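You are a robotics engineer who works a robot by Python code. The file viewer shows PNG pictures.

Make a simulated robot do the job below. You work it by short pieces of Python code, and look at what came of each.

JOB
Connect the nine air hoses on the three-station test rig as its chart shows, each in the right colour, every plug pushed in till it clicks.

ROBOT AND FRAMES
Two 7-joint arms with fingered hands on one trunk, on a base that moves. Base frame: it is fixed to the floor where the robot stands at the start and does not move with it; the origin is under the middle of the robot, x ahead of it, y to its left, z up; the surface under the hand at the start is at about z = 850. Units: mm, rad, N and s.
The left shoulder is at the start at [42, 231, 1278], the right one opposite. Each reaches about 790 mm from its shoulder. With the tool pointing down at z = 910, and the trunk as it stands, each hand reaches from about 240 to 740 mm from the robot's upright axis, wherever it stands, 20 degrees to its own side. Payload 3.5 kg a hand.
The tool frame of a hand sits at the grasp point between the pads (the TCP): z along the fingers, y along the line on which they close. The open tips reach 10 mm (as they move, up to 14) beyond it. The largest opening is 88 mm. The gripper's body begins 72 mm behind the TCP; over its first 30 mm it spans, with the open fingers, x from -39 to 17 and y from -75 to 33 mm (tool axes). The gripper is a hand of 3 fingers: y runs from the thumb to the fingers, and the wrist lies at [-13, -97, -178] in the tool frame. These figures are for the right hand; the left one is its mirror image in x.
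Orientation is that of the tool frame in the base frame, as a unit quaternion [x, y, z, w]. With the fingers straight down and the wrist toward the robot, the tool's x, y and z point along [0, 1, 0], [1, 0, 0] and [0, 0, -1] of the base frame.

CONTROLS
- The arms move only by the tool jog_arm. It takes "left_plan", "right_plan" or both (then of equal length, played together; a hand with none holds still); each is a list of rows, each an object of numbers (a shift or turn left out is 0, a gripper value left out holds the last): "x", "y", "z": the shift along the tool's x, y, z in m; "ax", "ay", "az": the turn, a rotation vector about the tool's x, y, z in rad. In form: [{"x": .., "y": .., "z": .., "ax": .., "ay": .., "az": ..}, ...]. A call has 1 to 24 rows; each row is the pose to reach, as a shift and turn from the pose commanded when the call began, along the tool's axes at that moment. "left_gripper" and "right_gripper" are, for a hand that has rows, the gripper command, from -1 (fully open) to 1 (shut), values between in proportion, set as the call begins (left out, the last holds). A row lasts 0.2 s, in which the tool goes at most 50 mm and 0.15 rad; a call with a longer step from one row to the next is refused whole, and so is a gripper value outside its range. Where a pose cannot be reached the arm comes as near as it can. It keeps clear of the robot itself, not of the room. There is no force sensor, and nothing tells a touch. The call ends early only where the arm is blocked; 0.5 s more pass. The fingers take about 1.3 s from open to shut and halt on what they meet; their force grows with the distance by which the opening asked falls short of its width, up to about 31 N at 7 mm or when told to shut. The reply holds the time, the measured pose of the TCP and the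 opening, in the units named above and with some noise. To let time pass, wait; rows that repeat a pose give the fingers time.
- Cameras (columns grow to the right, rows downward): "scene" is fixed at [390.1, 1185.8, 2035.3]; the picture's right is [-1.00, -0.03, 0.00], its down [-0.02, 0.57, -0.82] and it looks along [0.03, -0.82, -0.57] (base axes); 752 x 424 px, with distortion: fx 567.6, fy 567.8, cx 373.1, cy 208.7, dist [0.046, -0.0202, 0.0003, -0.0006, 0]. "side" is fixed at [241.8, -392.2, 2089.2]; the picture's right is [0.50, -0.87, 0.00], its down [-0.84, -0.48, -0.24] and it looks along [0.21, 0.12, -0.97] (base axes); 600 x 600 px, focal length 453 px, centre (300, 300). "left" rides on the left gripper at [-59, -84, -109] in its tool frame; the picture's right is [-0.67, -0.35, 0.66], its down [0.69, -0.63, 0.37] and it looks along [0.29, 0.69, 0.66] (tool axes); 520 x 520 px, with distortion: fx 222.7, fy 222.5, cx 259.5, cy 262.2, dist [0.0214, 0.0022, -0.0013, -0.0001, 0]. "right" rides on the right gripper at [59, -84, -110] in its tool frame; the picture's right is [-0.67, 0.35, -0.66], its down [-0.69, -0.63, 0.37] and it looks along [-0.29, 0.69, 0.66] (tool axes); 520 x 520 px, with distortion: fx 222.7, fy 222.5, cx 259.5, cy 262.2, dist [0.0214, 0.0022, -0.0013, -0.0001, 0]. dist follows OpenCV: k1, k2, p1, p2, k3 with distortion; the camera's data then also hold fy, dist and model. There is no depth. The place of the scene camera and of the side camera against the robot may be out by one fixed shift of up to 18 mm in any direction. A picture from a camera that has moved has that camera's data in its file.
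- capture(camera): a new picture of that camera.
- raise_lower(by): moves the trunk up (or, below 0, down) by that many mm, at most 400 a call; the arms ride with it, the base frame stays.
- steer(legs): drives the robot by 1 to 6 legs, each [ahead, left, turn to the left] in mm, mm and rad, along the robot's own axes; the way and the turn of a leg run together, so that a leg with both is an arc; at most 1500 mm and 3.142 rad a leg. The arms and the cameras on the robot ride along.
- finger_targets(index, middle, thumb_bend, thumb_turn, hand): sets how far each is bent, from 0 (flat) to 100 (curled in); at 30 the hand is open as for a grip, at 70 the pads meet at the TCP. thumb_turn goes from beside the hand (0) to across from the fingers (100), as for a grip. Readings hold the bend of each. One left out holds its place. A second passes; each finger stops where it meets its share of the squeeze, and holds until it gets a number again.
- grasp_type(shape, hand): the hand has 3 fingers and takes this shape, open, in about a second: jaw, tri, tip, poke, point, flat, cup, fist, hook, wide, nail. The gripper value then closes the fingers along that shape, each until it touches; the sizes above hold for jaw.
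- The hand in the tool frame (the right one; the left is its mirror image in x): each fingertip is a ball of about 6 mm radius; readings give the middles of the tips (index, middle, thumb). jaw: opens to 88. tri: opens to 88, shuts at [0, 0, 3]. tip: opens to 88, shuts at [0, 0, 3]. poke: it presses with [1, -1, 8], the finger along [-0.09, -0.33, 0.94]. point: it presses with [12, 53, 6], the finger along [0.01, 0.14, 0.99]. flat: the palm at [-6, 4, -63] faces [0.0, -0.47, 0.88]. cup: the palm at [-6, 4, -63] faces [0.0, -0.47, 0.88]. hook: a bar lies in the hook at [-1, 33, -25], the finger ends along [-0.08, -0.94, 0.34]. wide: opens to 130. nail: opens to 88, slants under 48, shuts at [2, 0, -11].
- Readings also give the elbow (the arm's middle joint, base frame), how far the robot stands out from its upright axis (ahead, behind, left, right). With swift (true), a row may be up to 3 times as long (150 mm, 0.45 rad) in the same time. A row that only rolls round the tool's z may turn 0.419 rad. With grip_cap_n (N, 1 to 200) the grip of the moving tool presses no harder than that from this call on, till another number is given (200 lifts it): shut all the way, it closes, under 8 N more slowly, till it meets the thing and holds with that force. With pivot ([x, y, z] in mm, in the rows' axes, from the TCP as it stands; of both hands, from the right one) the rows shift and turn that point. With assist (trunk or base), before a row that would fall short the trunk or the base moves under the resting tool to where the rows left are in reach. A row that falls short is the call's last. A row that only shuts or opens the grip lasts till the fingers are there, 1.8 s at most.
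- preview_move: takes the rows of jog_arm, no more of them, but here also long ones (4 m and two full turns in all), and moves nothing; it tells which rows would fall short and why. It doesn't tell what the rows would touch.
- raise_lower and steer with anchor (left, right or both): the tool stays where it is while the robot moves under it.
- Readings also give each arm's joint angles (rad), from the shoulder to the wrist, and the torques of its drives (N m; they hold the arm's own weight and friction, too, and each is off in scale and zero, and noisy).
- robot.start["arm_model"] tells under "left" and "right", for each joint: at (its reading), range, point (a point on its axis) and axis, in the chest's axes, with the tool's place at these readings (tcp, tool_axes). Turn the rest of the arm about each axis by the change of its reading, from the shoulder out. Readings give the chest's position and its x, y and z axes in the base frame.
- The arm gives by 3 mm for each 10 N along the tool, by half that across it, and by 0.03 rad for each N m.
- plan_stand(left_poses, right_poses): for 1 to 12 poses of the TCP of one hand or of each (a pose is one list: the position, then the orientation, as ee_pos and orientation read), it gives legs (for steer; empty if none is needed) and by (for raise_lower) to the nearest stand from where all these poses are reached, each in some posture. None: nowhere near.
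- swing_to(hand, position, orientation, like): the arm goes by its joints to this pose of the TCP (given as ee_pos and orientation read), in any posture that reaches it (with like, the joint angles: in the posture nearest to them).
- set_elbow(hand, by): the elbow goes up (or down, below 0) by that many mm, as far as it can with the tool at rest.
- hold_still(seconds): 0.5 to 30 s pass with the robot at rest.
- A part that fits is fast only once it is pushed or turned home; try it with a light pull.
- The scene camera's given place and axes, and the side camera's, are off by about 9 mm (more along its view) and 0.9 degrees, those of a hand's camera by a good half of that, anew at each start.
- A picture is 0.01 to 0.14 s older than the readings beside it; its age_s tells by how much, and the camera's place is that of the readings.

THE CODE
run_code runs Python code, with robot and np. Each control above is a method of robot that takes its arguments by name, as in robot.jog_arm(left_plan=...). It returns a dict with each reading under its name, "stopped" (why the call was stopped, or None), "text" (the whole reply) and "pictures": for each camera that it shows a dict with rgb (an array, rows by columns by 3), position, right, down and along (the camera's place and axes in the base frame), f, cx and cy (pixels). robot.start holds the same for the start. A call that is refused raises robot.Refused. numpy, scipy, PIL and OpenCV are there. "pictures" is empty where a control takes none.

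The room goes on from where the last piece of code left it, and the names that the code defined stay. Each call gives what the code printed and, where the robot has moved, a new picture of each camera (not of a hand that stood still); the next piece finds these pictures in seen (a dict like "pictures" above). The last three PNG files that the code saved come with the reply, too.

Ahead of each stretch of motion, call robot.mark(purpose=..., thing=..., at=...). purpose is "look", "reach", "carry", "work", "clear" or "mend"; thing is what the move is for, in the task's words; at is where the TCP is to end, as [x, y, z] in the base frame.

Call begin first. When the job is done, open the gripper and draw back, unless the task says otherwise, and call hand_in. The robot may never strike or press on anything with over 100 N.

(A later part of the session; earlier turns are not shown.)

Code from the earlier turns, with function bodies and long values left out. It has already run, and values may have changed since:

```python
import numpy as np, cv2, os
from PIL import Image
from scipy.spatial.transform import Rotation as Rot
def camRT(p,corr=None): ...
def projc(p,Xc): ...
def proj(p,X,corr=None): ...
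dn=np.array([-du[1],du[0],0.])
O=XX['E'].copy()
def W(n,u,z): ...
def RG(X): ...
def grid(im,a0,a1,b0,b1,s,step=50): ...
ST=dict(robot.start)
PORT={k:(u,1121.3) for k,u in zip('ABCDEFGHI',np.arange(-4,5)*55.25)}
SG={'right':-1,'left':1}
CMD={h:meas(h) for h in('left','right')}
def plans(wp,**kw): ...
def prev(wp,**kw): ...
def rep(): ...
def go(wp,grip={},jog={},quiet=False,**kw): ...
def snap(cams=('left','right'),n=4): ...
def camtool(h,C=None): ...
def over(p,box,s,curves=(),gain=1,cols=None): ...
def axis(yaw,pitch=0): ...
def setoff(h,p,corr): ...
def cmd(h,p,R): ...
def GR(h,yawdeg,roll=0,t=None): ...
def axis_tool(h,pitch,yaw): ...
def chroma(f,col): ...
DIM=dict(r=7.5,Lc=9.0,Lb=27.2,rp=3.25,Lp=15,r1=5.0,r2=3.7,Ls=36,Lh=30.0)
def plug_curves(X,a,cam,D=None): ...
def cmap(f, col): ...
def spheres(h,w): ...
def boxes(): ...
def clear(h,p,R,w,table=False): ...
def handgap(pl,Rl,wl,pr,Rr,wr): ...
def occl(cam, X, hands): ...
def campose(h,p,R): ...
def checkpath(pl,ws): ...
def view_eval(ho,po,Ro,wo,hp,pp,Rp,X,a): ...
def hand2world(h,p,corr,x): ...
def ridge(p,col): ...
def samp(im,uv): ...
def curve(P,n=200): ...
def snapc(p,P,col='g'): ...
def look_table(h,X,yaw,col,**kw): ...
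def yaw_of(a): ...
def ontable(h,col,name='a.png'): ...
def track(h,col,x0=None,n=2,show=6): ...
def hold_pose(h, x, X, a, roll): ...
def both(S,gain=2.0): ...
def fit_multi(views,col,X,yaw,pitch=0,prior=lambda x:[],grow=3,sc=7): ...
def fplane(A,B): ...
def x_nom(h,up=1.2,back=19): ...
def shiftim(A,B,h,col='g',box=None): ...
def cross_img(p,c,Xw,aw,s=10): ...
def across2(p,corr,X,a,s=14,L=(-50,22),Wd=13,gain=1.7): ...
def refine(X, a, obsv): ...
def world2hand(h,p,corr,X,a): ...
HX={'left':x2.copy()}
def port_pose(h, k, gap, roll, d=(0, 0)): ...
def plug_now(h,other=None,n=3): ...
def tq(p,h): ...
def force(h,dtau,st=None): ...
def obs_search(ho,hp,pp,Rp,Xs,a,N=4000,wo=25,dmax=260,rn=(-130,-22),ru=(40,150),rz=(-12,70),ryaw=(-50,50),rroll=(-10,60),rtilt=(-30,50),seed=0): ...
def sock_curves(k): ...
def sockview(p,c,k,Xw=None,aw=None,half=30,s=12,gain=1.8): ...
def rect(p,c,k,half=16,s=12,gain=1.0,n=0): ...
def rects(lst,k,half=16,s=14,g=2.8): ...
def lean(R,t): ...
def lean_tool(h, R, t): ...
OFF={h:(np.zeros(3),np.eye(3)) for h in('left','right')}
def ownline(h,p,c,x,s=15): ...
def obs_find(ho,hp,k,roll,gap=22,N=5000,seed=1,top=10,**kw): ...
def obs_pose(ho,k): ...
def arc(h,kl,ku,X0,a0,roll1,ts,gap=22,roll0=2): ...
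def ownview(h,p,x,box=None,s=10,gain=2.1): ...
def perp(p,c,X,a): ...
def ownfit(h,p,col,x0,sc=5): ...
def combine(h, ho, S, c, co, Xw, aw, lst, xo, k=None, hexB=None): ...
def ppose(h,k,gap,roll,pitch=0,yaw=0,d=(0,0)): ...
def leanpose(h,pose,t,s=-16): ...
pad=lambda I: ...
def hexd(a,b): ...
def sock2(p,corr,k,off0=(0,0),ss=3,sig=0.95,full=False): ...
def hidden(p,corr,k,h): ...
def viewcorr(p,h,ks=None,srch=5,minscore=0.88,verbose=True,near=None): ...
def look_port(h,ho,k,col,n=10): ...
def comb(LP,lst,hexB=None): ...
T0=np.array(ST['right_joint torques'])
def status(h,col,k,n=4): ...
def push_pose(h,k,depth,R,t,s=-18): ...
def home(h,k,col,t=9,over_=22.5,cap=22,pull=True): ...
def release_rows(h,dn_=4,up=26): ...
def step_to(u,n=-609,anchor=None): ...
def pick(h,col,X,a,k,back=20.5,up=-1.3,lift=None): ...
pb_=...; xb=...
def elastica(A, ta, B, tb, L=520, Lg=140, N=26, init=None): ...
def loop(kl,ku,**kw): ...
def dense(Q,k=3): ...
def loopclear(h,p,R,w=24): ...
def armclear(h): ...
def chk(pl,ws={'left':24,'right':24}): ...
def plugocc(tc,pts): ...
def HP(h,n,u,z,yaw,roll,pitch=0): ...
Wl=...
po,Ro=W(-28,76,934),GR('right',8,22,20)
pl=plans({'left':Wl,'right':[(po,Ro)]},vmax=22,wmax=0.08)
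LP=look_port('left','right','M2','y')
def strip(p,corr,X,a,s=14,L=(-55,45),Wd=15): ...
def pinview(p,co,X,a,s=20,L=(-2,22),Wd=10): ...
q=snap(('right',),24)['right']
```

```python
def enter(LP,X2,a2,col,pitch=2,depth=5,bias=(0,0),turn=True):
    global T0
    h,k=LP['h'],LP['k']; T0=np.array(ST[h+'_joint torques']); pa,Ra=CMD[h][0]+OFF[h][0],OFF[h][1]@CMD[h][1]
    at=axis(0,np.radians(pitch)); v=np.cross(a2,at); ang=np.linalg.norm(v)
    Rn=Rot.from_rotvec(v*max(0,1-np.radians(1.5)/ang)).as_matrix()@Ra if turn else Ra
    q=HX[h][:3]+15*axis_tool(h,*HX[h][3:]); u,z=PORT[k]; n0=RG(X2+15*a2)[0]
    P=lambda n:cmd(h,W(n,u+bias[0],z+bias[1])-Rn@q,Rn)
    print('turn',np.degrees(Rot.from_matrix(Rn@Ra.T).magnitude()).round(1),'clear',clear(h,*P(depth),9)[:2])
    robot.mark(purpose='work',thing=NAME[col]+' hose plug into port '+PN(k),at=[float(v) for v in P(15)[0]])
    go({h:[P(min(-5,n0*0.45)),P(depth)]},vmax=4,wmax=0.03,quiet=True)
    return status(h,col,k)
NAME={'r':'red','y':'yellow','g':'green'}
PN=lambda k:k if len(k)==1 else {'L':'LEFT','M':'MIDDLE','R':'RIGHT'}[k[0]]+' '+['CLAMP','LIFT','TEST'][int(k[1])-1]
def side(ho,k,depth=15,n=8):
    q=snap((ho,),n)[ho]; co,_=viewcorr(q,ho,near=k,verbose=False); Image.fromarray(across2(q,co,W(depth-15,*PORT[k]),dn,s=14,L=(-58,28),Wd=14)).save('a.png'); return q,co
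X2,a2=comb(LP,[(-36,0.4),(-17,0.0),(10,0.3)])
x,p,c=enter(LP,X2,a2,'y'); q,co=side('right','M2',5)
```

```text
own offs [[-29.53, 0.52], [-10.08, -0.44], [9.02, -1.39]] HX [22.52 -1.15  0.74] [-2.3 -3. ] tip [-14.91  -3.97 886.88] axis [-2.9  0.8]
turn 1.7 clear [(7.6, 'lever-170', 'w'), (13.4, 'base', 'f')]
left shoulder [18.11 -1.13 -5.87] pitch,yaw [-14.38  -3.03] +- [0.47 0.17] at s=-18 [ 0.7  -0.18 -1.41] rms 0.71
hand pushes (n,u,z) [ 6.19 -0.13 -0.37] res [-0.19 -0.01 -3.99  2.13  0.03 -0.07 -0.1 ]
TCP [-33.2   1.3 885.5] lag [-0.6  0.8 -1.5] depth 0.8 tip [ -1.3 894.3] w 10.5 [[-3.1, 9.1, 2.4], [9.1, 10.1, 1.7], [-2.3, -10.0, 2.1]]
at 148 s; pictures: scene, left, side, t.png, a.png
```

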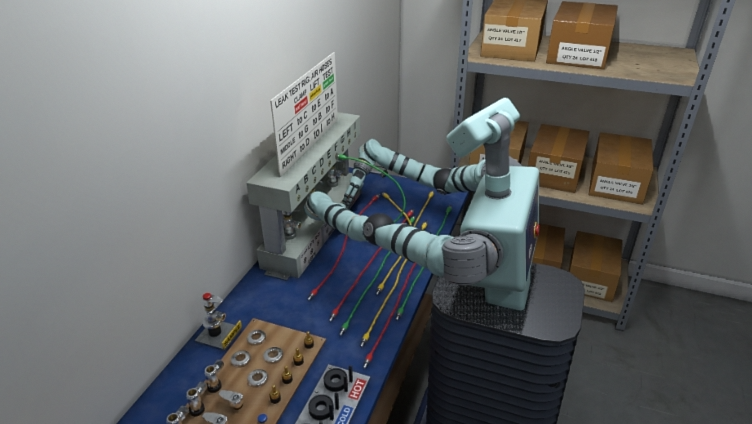

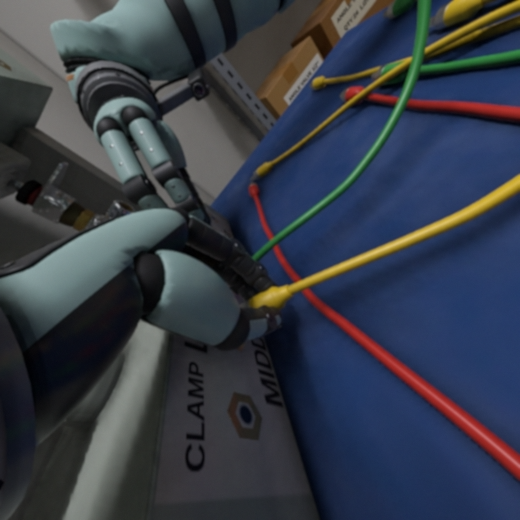

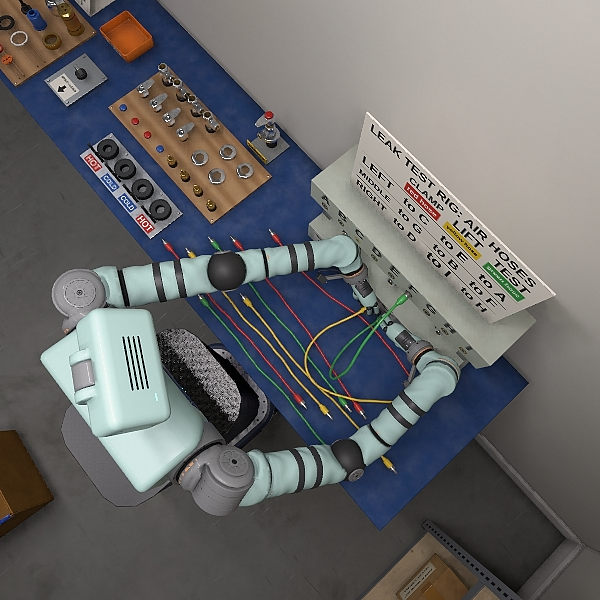

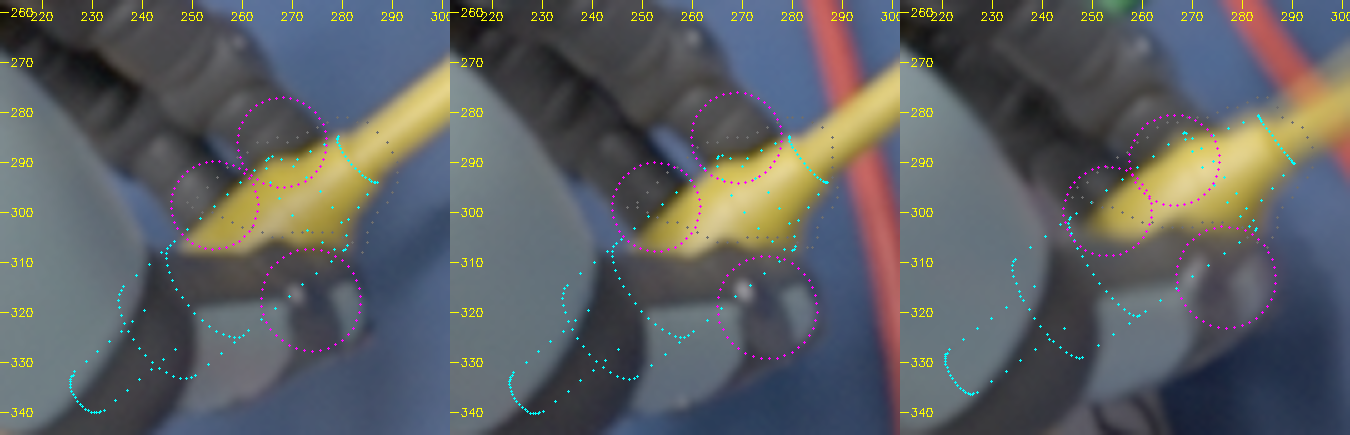

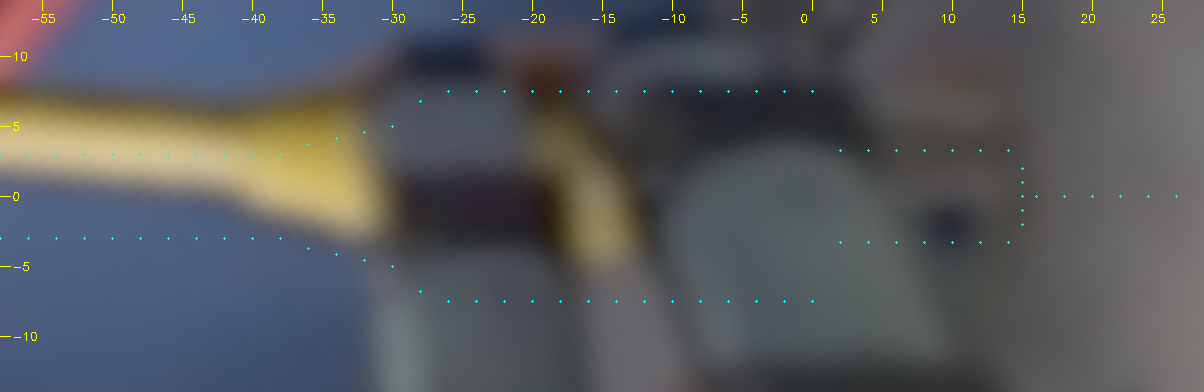

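```python
rep(); x,p,c=status('left','y','M2',n=8); q,co=side('right','M2',0,n=16)
Image.fromarray(np.hstack([pinview(q,co,W(-15,*PORT['M2']),dn,L=(-2,26)),over(p,(235,265,305,335),6,gain=2)[:400]])).save('b.png')
```

```text
left nuz [-34.6   0.1 885. ] err [-1.  -2.9 -0.6] rot(mrad) [ 5. -3.  0.] w 10.5 q [1.517, -0.136, -0.246, 0.211, 1.635, -1.361, -0.939] elbow [-269. -256. 1098.]
right nuz [-27.3  76.4 935.1] err [0.7 0.4 1.1] rot(mrad) [ 5. -4.  2.] w 24.3 q [0.82, 0.672, -0.075, 1.215, 2.276, -1.827, -0.962] elbow [-337.  233.  992.]
clock 145.5 chest [-592.8 -153.1 1152.1]
left shoulder [16.84 -1.01 -9.7 ] pitch,yaw [-28.54  -2.91] +- [0.47 0.17] at s=-18 [ 1.05 -0.09 -1.12] rms 0.65
hand pushes (n,u,z) [ 6.19 -0.13 -0.37] res [-0.19 -0.01 -3.99  2.13  0.03 -0.07 -0.1 ]
TCP [-32.9   1.5 885.6] lag [-0.3  1.  -1.4] depth 2.2 tip [ -2.5 901.6] w 10.5 [[-3.1, 9.1, 2.4], [9.1, 10.1, 1.7], [-2.3, -10.0, 2.1]]
at 148 s; pictures: t.png, a.png, b.png
```

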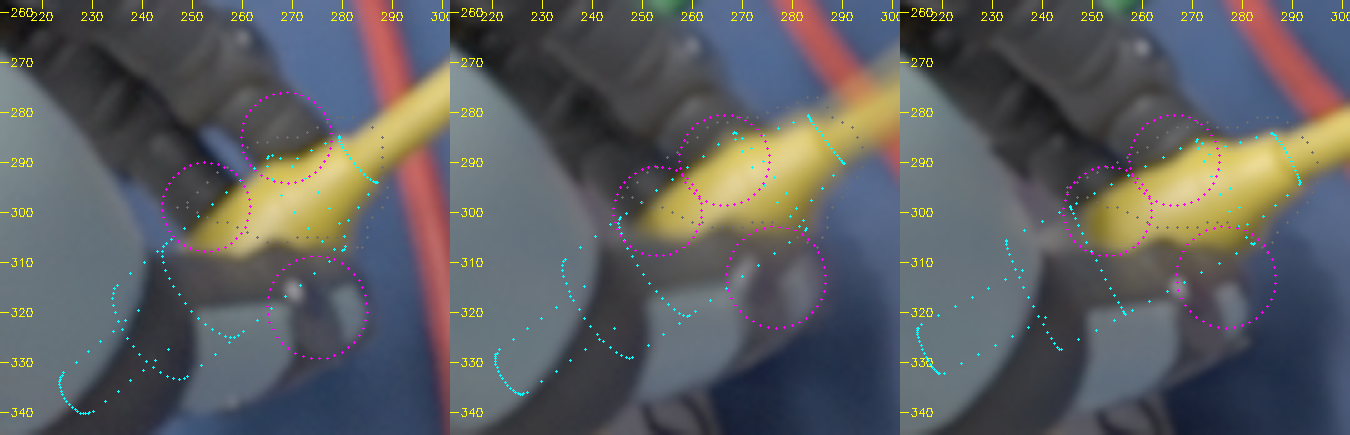

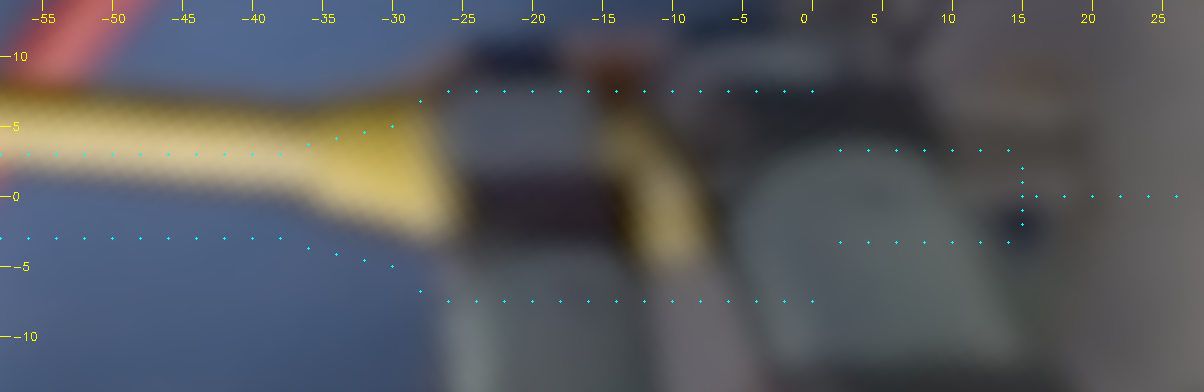

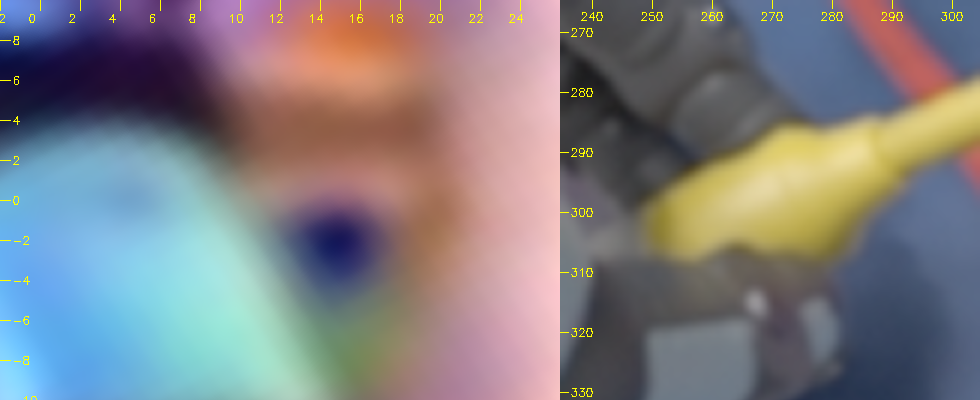

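```python
cp,cR=CMD['left']; robot.mark(purpose='mend',thing='yellow hose plug at MIDDLE LIFT port',at=[float(v) for v in cp-22*dn])
r=go({'left':[(cp-22*dn,cR)]},vmax=7)
x,p,c=status('left','y','M2',n=4)
```

```text
left nuz [-54.3  -1.1 886.2] err [ 1.3 -4.   0.6] rot(mrad) [5. 1. 2.] w 10.0 q [1.306, -0.002, -0.572, 0.721, 1.749, -1.358, -0.635] elbow [-268. -303. 1041.]
right nuz [-27.4  77.2 935.1] err [0.6 1.2 1.1] rot(mrad) [ 5. -4.  2.] w 24.3 q [0.817, 0.677, -0.073, 1.227, 2.279, -1.827, -0.953] elbow [-336.  238.  989.]
clock 148.8 chest [-591.3 -153.4 1149.8]
left shoulder [17.08 -1.03 -8.8 ] pitch,yaw [-25.72  -2.96] +- [0.45 0.17] at s=-18 [ 0.88 -0.1  -1.  ] rms 0.68
hand pushes (n,u,z) [-0.67  0.82 -0.47] res [ 0.03  0.03 -0.31  0.64 -0.08 -0.02 -0.05]
TCP [-54.7  -0.7 885.6] lag [-0.1 -1.3 -1.4] depth -19.9 tip [ -4.5 900.1] w 10.0 [[-4.8, 8.0, 2.4], [9.1, 10.5, 2.3], [1.1, -9.8, 1.7]]
at 149 s; pictures: scene, left, side, t.png
```

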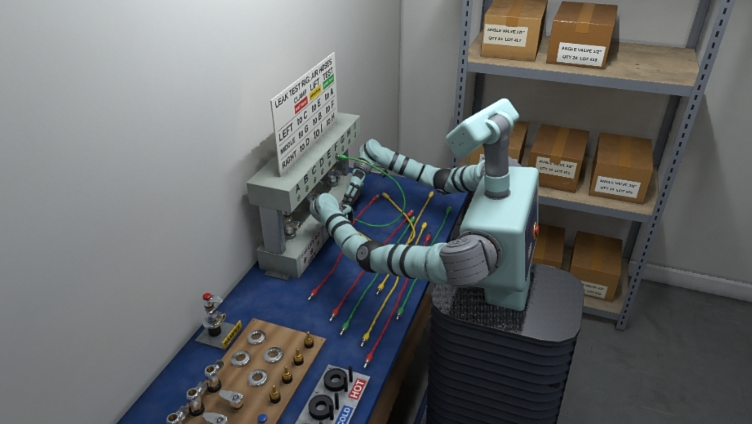

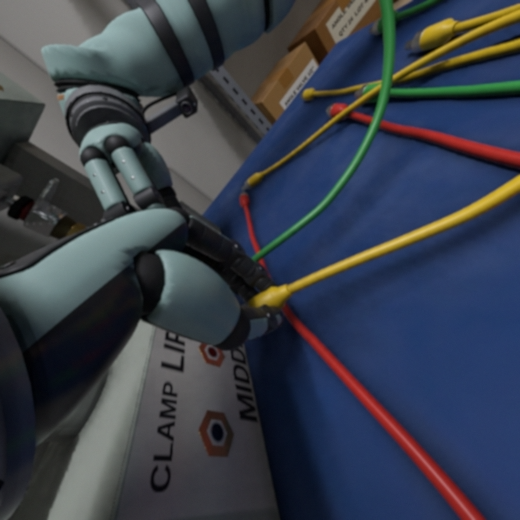

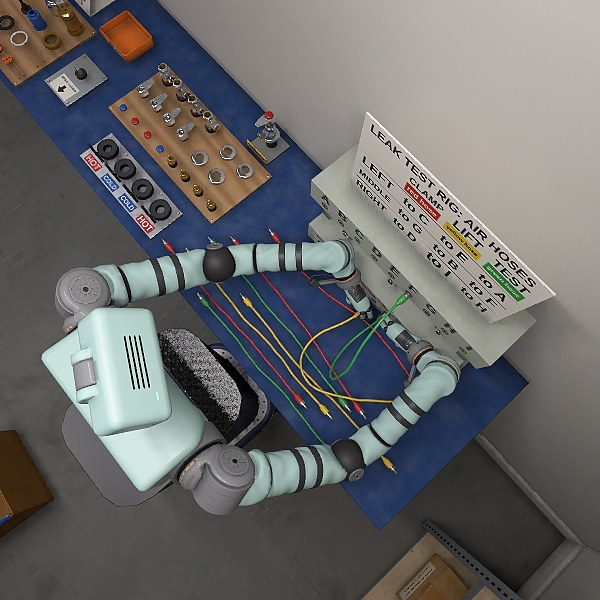

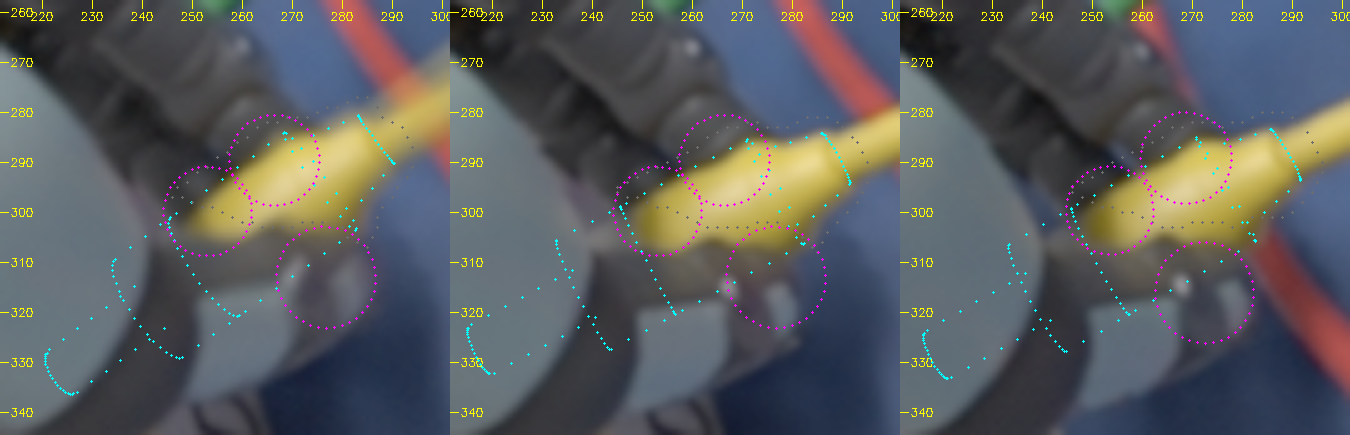

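```python
step_to(-75,anchor='both'); rep()
HX['left']=np.r_[18.3,3.3,-1.0,np.radians(-2),np.radians(14)]
def look_port(h,ho,k,col,n=12):
    S=snap(('left','right'),n); c,_=viewcorr(S[h],h,near=k); co,_=viewcorr(S[ho],ho,near=k); setoff(h,S[h],c)
    Xw,aw=hand2world(h,S[h],c,HX[h]); print('tip',RG(Xw+15*aw).round(2),'port',np.round(PORT[k],1),'axis',np.degrees(RG(O+aw)[1:]).round(1))
    xo,im=ownfit(h,S[h],col,HX[h],sc=5); Xo,ao=hand2world(h,S[h],c,xo); e=perp(S[h],c,Xw,aw); print('own-perp change at tip',(((Xo+15*ao)-(Xw+15*aw))@e).round(2),'e',RG(O+e).round(2),'cross e',RG(O+perp(S[ho],co,Xw,aw)).round(2))
    A=across2(S[ho],co,Xw,aw,s=14,L=(-55,45),Wd=14); B=np.hstack([im[:400],ownview(h,S[h],HX[h],s=6)[:400],pinview(S[ho],co,Xw,aw)]); B=np.hstack([B,np.zeros((B.shape[0],A.shape[1]-B.shape[1],3),np.uint8)])
    Image.fromarray(np.vstack([A,B])).save('a.png'); return dict(S=S,c=c,co=co,X=Xw,a=aw,xo=xo,h=h,ho=ho,k=k)
LP=look_port('left','right','M2','y')
```

```text
base [-611.8  -80.7    0. ] 0.0031 L [-55.  -2. 886.] R [-29.  74. 934.]
left nuz [-55.4  -2.4 886.4] err [0. 0. 0.] rot(mrad) [0. 0. 0.] w 10.0 q [1.168, 0.206, -0.595, 1.007, 1.838, -1.456, -0.548] elbow [-271. -301. 1012.]
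right nuz [-28.6  74.1 933.8] err [0. 0. 0.] rot(mrad) [0. 0. 0.] w 24.3 q [0.838, 0.565, -0.143, 1.325, 2.117, -1.689, -0.894] elbow [-327.  284.  975.]
clock 151.1 chest [-593.9  -77.  1150.9]
left sock {'M1': 0.96} shift [ 0.28 -0.4   0.09] [-0.41 -0.16  0.04] res 0.0
right sock {'A': 0.98, 'B': 0.98, 'C': 0.97, 'D': 0.95, 'E': 0.94, 'M1': 0.95, 'M2': 0.96, 'R1': 0.96} shift [-0.13 -0.75 -0.19] [0.83 1.27 0.05] res 0.7
left actual [-54.56  -0.81 885.63] off [ 0.8   1.6  -0.77] [1.53 0.46 0.7 ]
tip [-21.92   6.75 888.29] port [  0.  886.3] axis [15.   4.3]
left shoulder [16.85  3.38 -0.05] pitch,yaw [ 5.29 13.93] +- [0.5  0.17] at s=-18 [-0.55 -0.95 -1.67] rms 0.71
own-perp change at tip -1.03 e [-0.24  0.71  0.67] cross e [-0.05  0.43 -0.9 ]
at 152 s; pictures: scene, side, a.png
```

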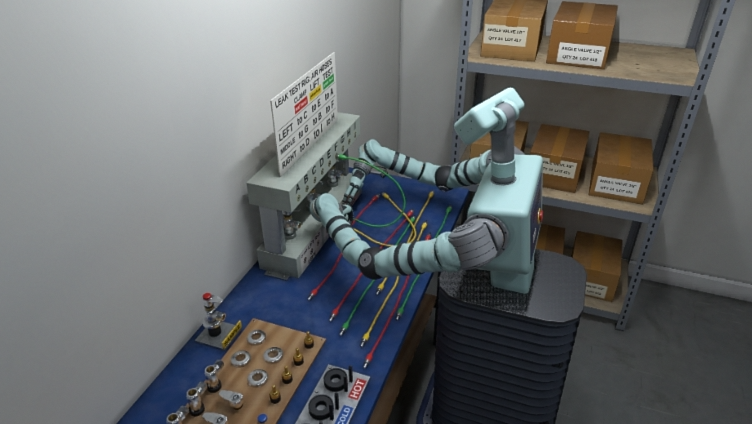

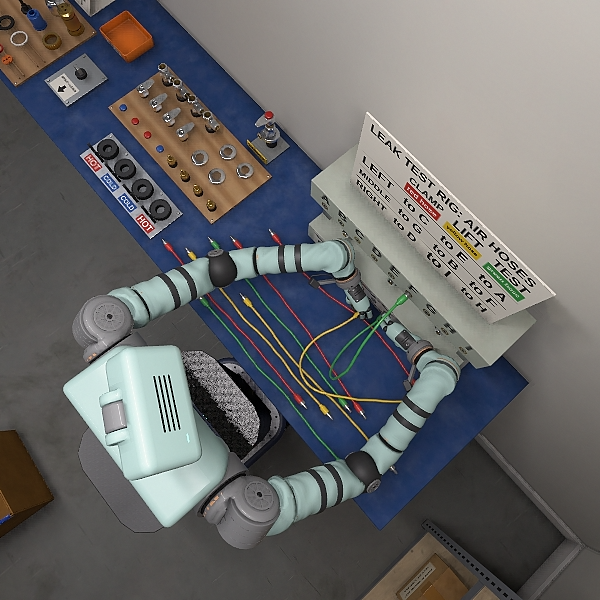

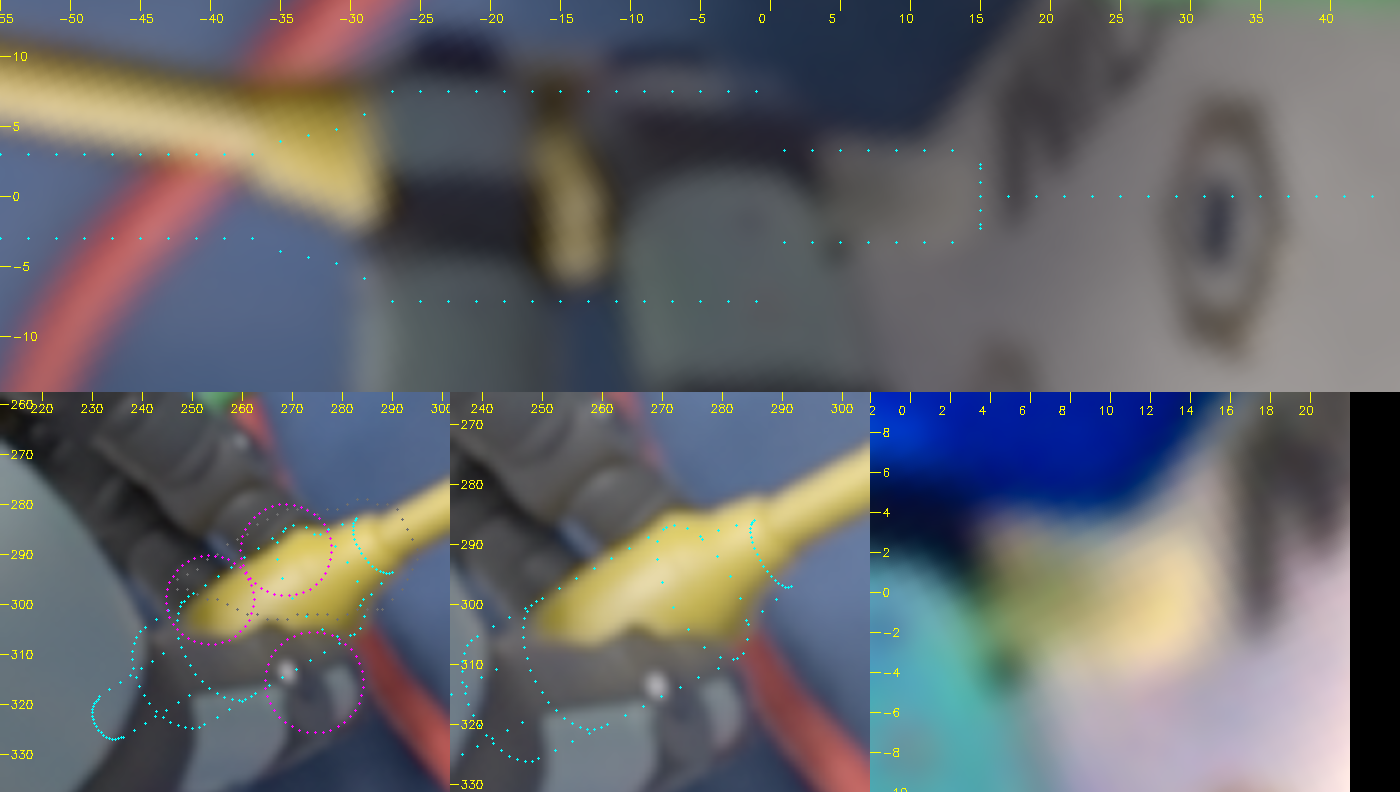

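```python
def comb(LP,lst,hexB=None,col=None,show=True,ds=0):
    h=LP['h']
    x,X2,a2=combine(h,LP['ho'],LP['S'],LP['c'],LP['co'],LP['X'],LP['a'],lst,LP['xo'],LP['k'],hexB)
    if col:
        x[:3]+=(LP['xo'][0]-x[0])*SG[h]*axis_tool(h,*x[3:]); xo,im=ownfit(h,LP['S'][h],col,x)
        x,X2,a2=combine(h,LP['ho'],LP['S'],LP['c'],LP['co'],LP['X'],LP['a'],lst,xo,LP['k'],hexB)
        d=(xo[0]-x[0])*SG[h]*0.5+ds; x[:3]+=d*axis_tool(h,*x[3:]); X2=X2+d*a2
        if show:
            A=across2(LP['S'][LP['ho']],LP['co'],X2,a2,s=14,L=(-55,45),Wd=14); B=np.hstack([im[:400],ownview(h,LP['S'][h],x,s=6)[:400],pinview(LP['S'][LP['ho']],LP['co'],X2,a2)])
            Image.fromarray(np.vstack([A,np.hstack([B,np.zeros((400,A.shape[1]-B.shape[1],3),np.uint8)])])).save('a.png')
    HX[h]=x; return X2,a2
X2,a2=comb(LP,[(-37,4.6),(-30,3.4),(-14,1.8),(10,-0.4)],col='y'); print(HX['left'])
```

```text
own offs [[-30.17, 1.83], [-11.3, 0.54], [6.94, -0.7]] HX [18.31  3.35 -0.48] [-6.3  6.9] tip [-21.6    4.89 888.52] axis [7.3 7.1]
left shoulder [18.81  3.23 -1.52] pitch,yaw [-6.98  6.9 ] +- [0.4  0.16] at s=-18 [1.07 1.07 0.65] rms 0.67
own offs [[-30.82, 1.86], [-9.92, 0.69], [11.91, -0.53]] HX [18.21  3.71 -0.57] [-6.5  7.6] tip [-21.73   5.39 888.76] axis [8.  7.4]
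[18.51  3.75 -0.6  -0.11  0.13]
at 152 s; pictures: a.png
```

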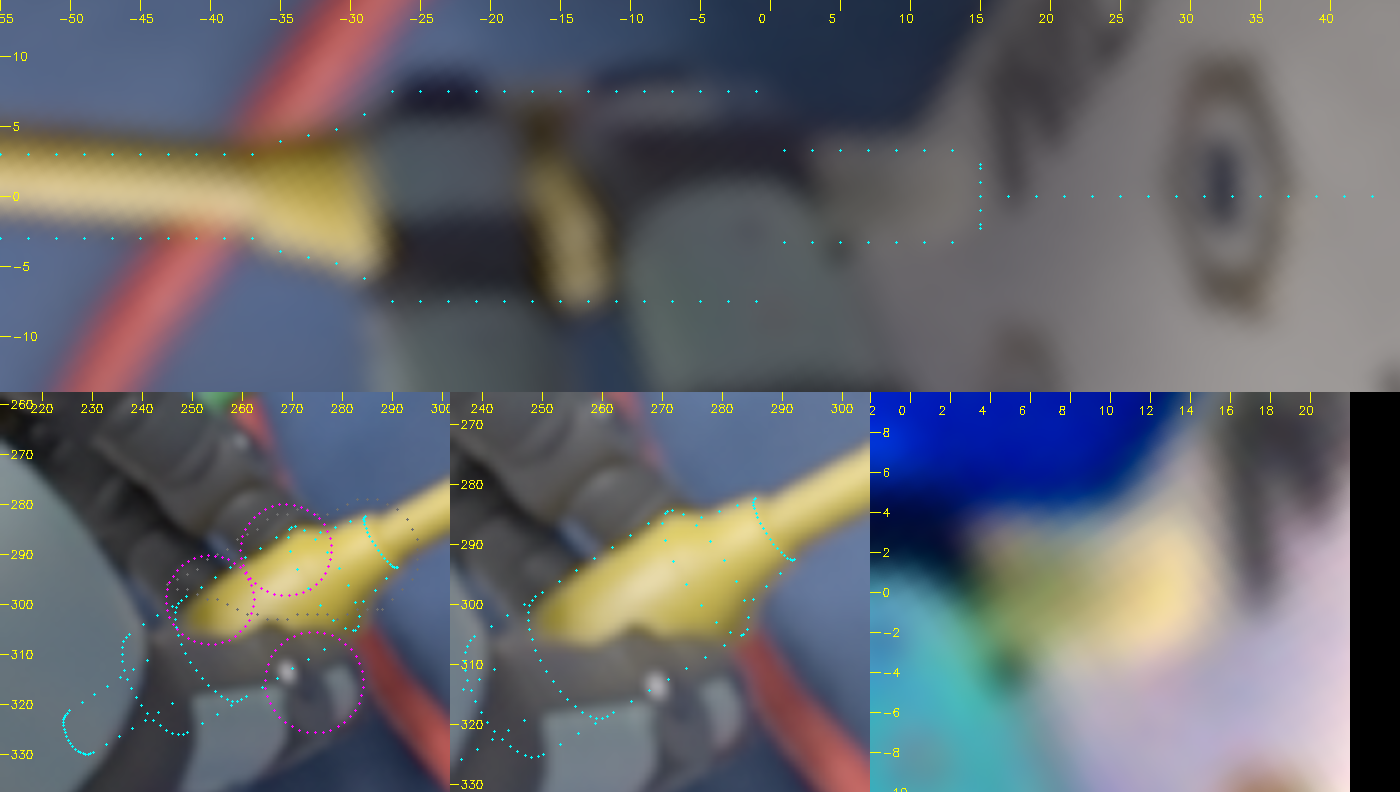

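```python
def dbg(h,p,col,x,s=9):
    Rt,tt=camtool(h); Xc,ac=(x[:3]-tt)@Rt,axis_tool(h,x[3],x[4])@Rt; box=(240,268,304,322) if h=='left' else (216,268,280,322)
    f=p['rgbf'][box[1]:box[3],box[0]:box[2]]; out=[]; cs=projc(p,plug_curves(Xc,ac,np.zeros(3),DIM))
    for I in(cmap(f,col),chroma(f,col),f.mean(2)):
        im=cv2.resize((np.clip(I/np.percentile(I,98),0,1)*255).astype(np.uint8),None,fx=s,fy=s,interpolation=cv2.INTER_CUBIC); im=cv2.applyColorMap(im,cv2.COLORMAP_TURBO)[...,::-1].copy()
        for q in cs: cv2.circle(im,tuple(np.round((q-box[:2]+0.5)*s).astype(int).tolist()),1,(255,255,255),-1)
        out.append(im)
    return np.hstack(out)
Image.fromarray(np.vstack([dbg('left',LP['S']['left'],'y',HX['left']),dbg('left',pb_,'y',xb)])).save('a.png')
```

```text
at 152 s; pictures: a.png
```

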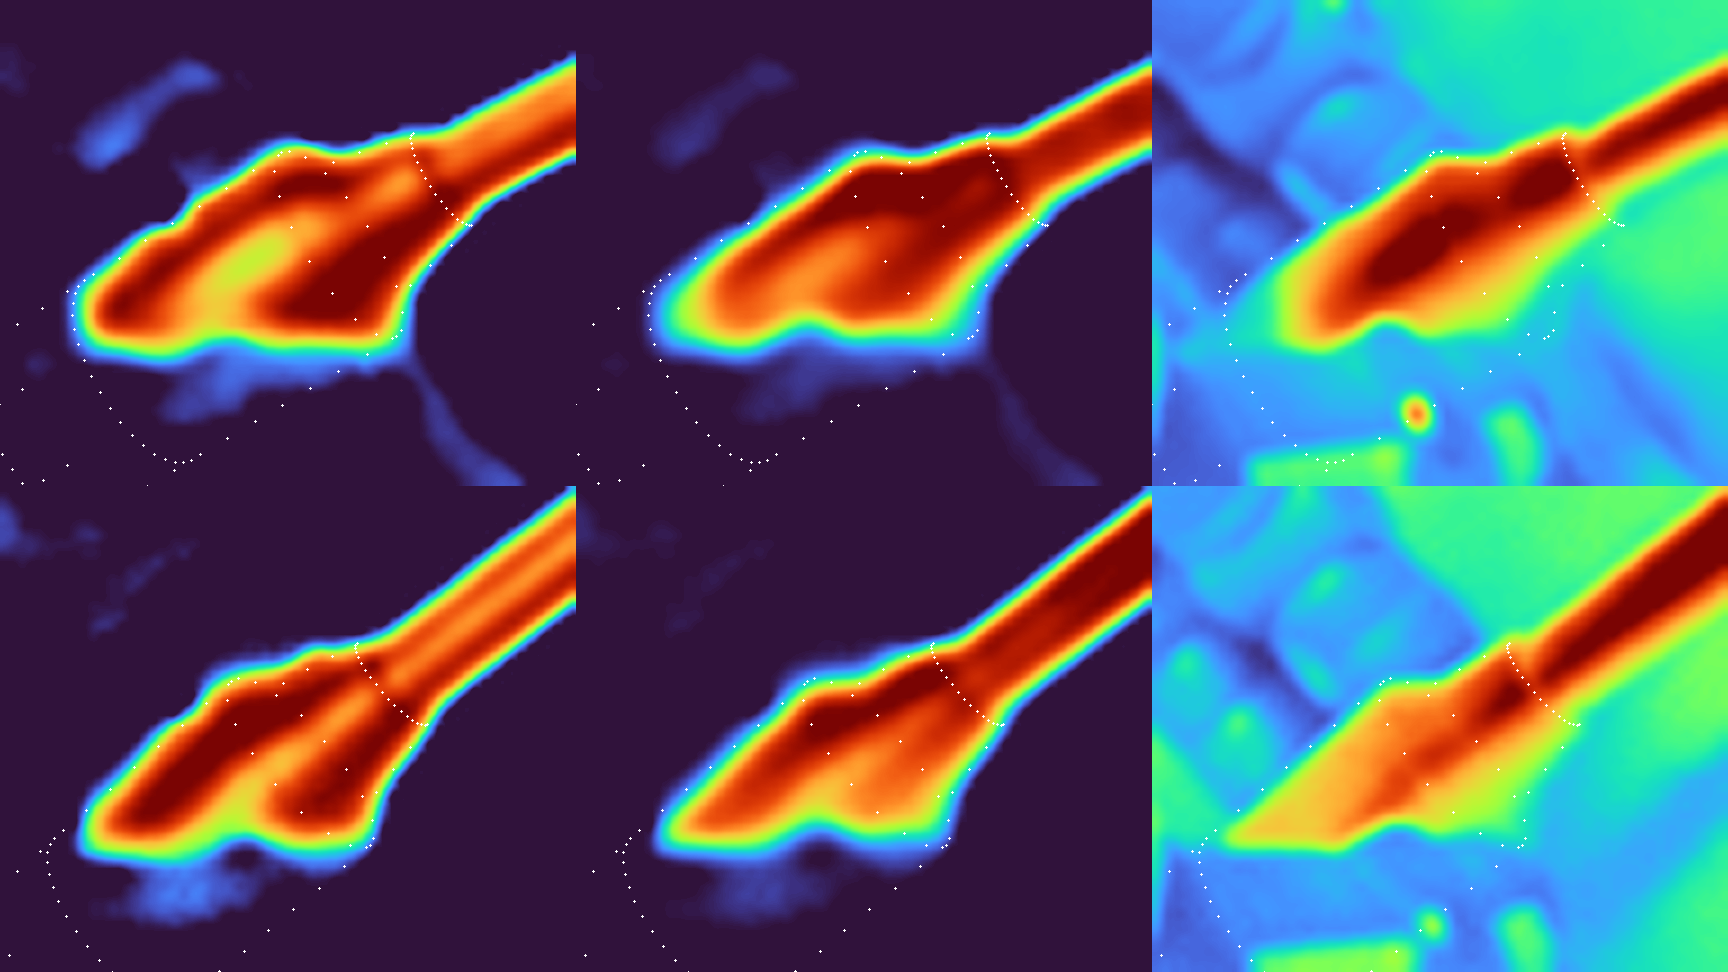

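```python
def tippose(h,k,n,R,bias=(0,0)):
    q=HX[h][:3]+15*axis_tool(h,*HX[h][3:]); u,z=PORT[k]; return W(n,u+bias[0],z+bias[1])-R@q,R
def squared(h,pitch=2,yaw=0):
    Ra=OFF[h][1]@CMD[h][1]; a=Ra@axis_tool(h,*HX[h][3:]); return Rot.from_rotvec(np.cross(a,axis(np.radians(yaw),np.radians(pitch)))).as_matrix()@Ra
Rn=squared('left',5,-3)
for d in(-4,4,8): print(d,clear('left',*tippose('left','M2',d,Rn),9)[:3])
prev({'left':[cmd('left',*tippose('left','M2',d,Rn)) for d in(-4,10)]},vmax=4)
robot.mark(purpose='work',thing='yellow hose plug into port MIDDLE LIFT',at=[float(v) for v in tippose('left','M2',15,Rn)[0]])
r=go({'left':[cmd('left',*tippose('left','M2',d,Rn)) for d in(-11,-5)]},vmax=5,wmax=0.03)
LP=look_port('left','right','M2','y')
```

```text
-4 [(10.9, 'lever-170', 'w'), (13.9, 'base', 'f'), (20.8, 'beam', 'w')]
4 [(4.0, 'lever-170', 'w'), (6.1, 'base', 'f'), (18.3, 'beam', 'w')]
8 [(0.7, 'lever-170', 'w'), (2.1, 'base', 'f'), (15.7, 'valve-170', 'w')]
10 every row is in reach
left fingertips at the last pose, as now bent (base frame): [[563.0, -428.0, 883.0], [576.0, -433.0, 884.0], [572.0, -412.0, 880.0]]
left nuz [-38.6  -4.1 884. ] err [ 0.9  0.9 -1.3] rot(mrad) [-1.  3.  2.] w 10.0 q [1.19, 0.195, -0.579, 0.93, 1.82, -1.414, -0.525] elbow [-271. -294. 1021.]
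right nuz [-28.6  73.5 933.6] err [-0.  -0.6 -0.2] rot(mrad) [ 2. -1. -2.] w 24.3 q [0.838, 0.565, -0.143, 1.325, 2.117, -1.689, -0.894] elbow [-327.  284.  975.]
clock 154.0 chest [-593.2  -76.5 1150.5]
left sock {'M1': 0.98, 'R3': 0.96} shift [0.54 0.94 0.76] [0.08 0.32 0.98] res 0.2
right sock {'A': 0.92, 'B': 0.98, 'C': 0.97, 'D': 0.95, 'E': 0.94, 'M2': 0.93, 'R1': 0.96} shift [-0.26 -0.81 -0.17] [-0.44  1.21 -0.2 ] res 1.4
left actual [-38.94  -4.01 884.39] off [ 0.49  0.91 -0.96] [2.29 3.94 1.42]
tip [ -5.31  -0.72 886.24] port [  0.  886.3] axis [3.  5.2]
left shoulder [19.36  3.85 -0.46] pitch,yaw [-5.29  7.58] +- [0.56 0.17] at s=-18 [1.59 1.48 1.18] rms 0.61
own-perp change at tip -0.31 e [-0.1  0.7  0.7] cross e [ 0.06  0.46 -0.89]
at 154 s; pictures: scene, left, side, a.png
```

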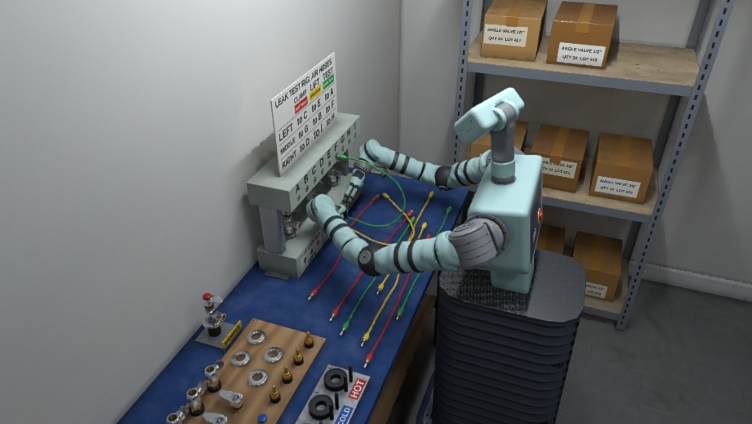

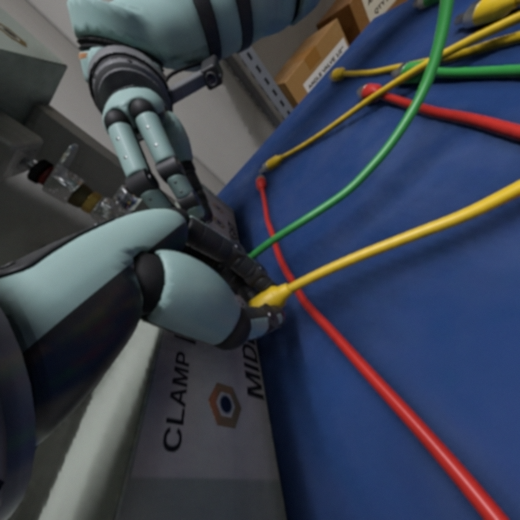

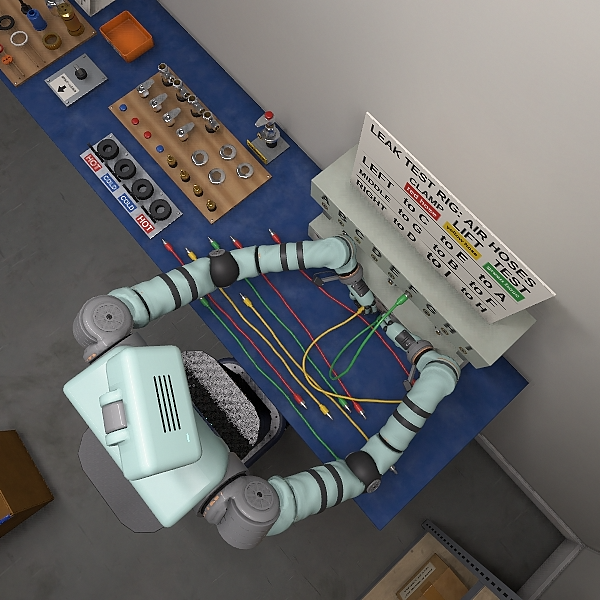

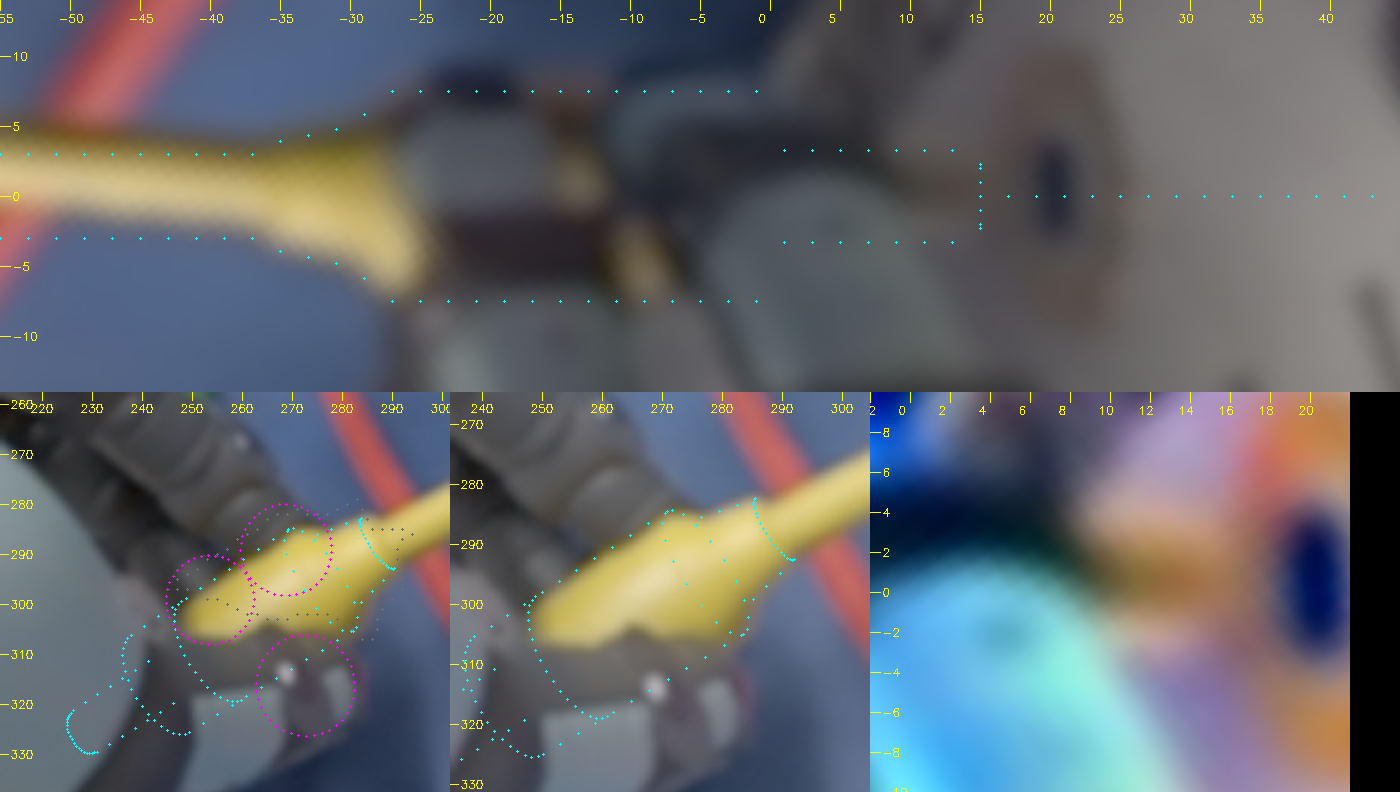

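```python
X2,a2=comb(LP,[(-37,1.0),(-14,0.6),(13,0.7)],hexB=0.35,col='y',show=False)
def enter(h,k,col,R=None,depth=3.8,bias=(0,0)):
    global T0
    T0=np.array(ST[h+'_joint torques']); R=OFF[h][1]@CMD[h][1] if R is None else R
    go({h:[cmd(h,*tippose(h,k,d,R,bias)) for d in(-2.5,depth)]},vmax=3,wmax=0.03,quiet=True)
    return status(h,col,k)
R=lean_tool('left',OFF['left'][1]@CMD['left'][1],1); print(clear('left',*tippose('left','M2',4,R),9)[:3])
x,p,c=enter('left','M2','y',R); q,co=side('right','M2',4)
```

```text
socket predicted 0.56 seen 0.35
own offs [[-29.05, 0.21], [-9.17, -0.02], [10.62, -0.25]] HX [18.55  4.14  0.23] [-6.6  6.7] tip [ -5.26  -0.38 885.49] axis [2.1 5.1]
left shoulder [19.82  4.41  0.25] pitch,yaw [-6.39  6.78] +- [0.51 0.17] at s=-18 [2.06 2.28 2.24] rms 0.6
socket predicted 0.56 seen 0.35
own offs [[-29.13, 0.24], [-9.26, -0.01], [10.65, -0.26]] HX [18.55  4.14  0.23] [-6.6  6.7] tip [ -5.26  -0.4  885.48] axis [2.  5.1]
[(7.7, 'base', 'f'), (7.8, 'lever-170', 'w'), (19.1, 'beam', 'w')]
left shoulder [19.31  4.29 -1.25] pitch,yaw [-10.49   6.6 ] +- [0.44 0.17] at s=-18 [1.73 2.22 2.  ] rms 0.62
hand pushes (n,u,z) [ 1.34  0.34 -0.08] res [ 0.32 -0.33  0.07 -0.02 -0.04 -0.04 -0.01]
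TCP [-31.   -1.4 883. ] lag [-0.5  2.2 -1.6] depth 3.9 tip [  1.9 887. ] w 10.0 [[-4.8, 8.0, 2.4], [8.6, 10.3, 1.8], [1.1, -9.9, 1.9]]
at 155 s; pictures: scene, left, side, t.png, a.png
```

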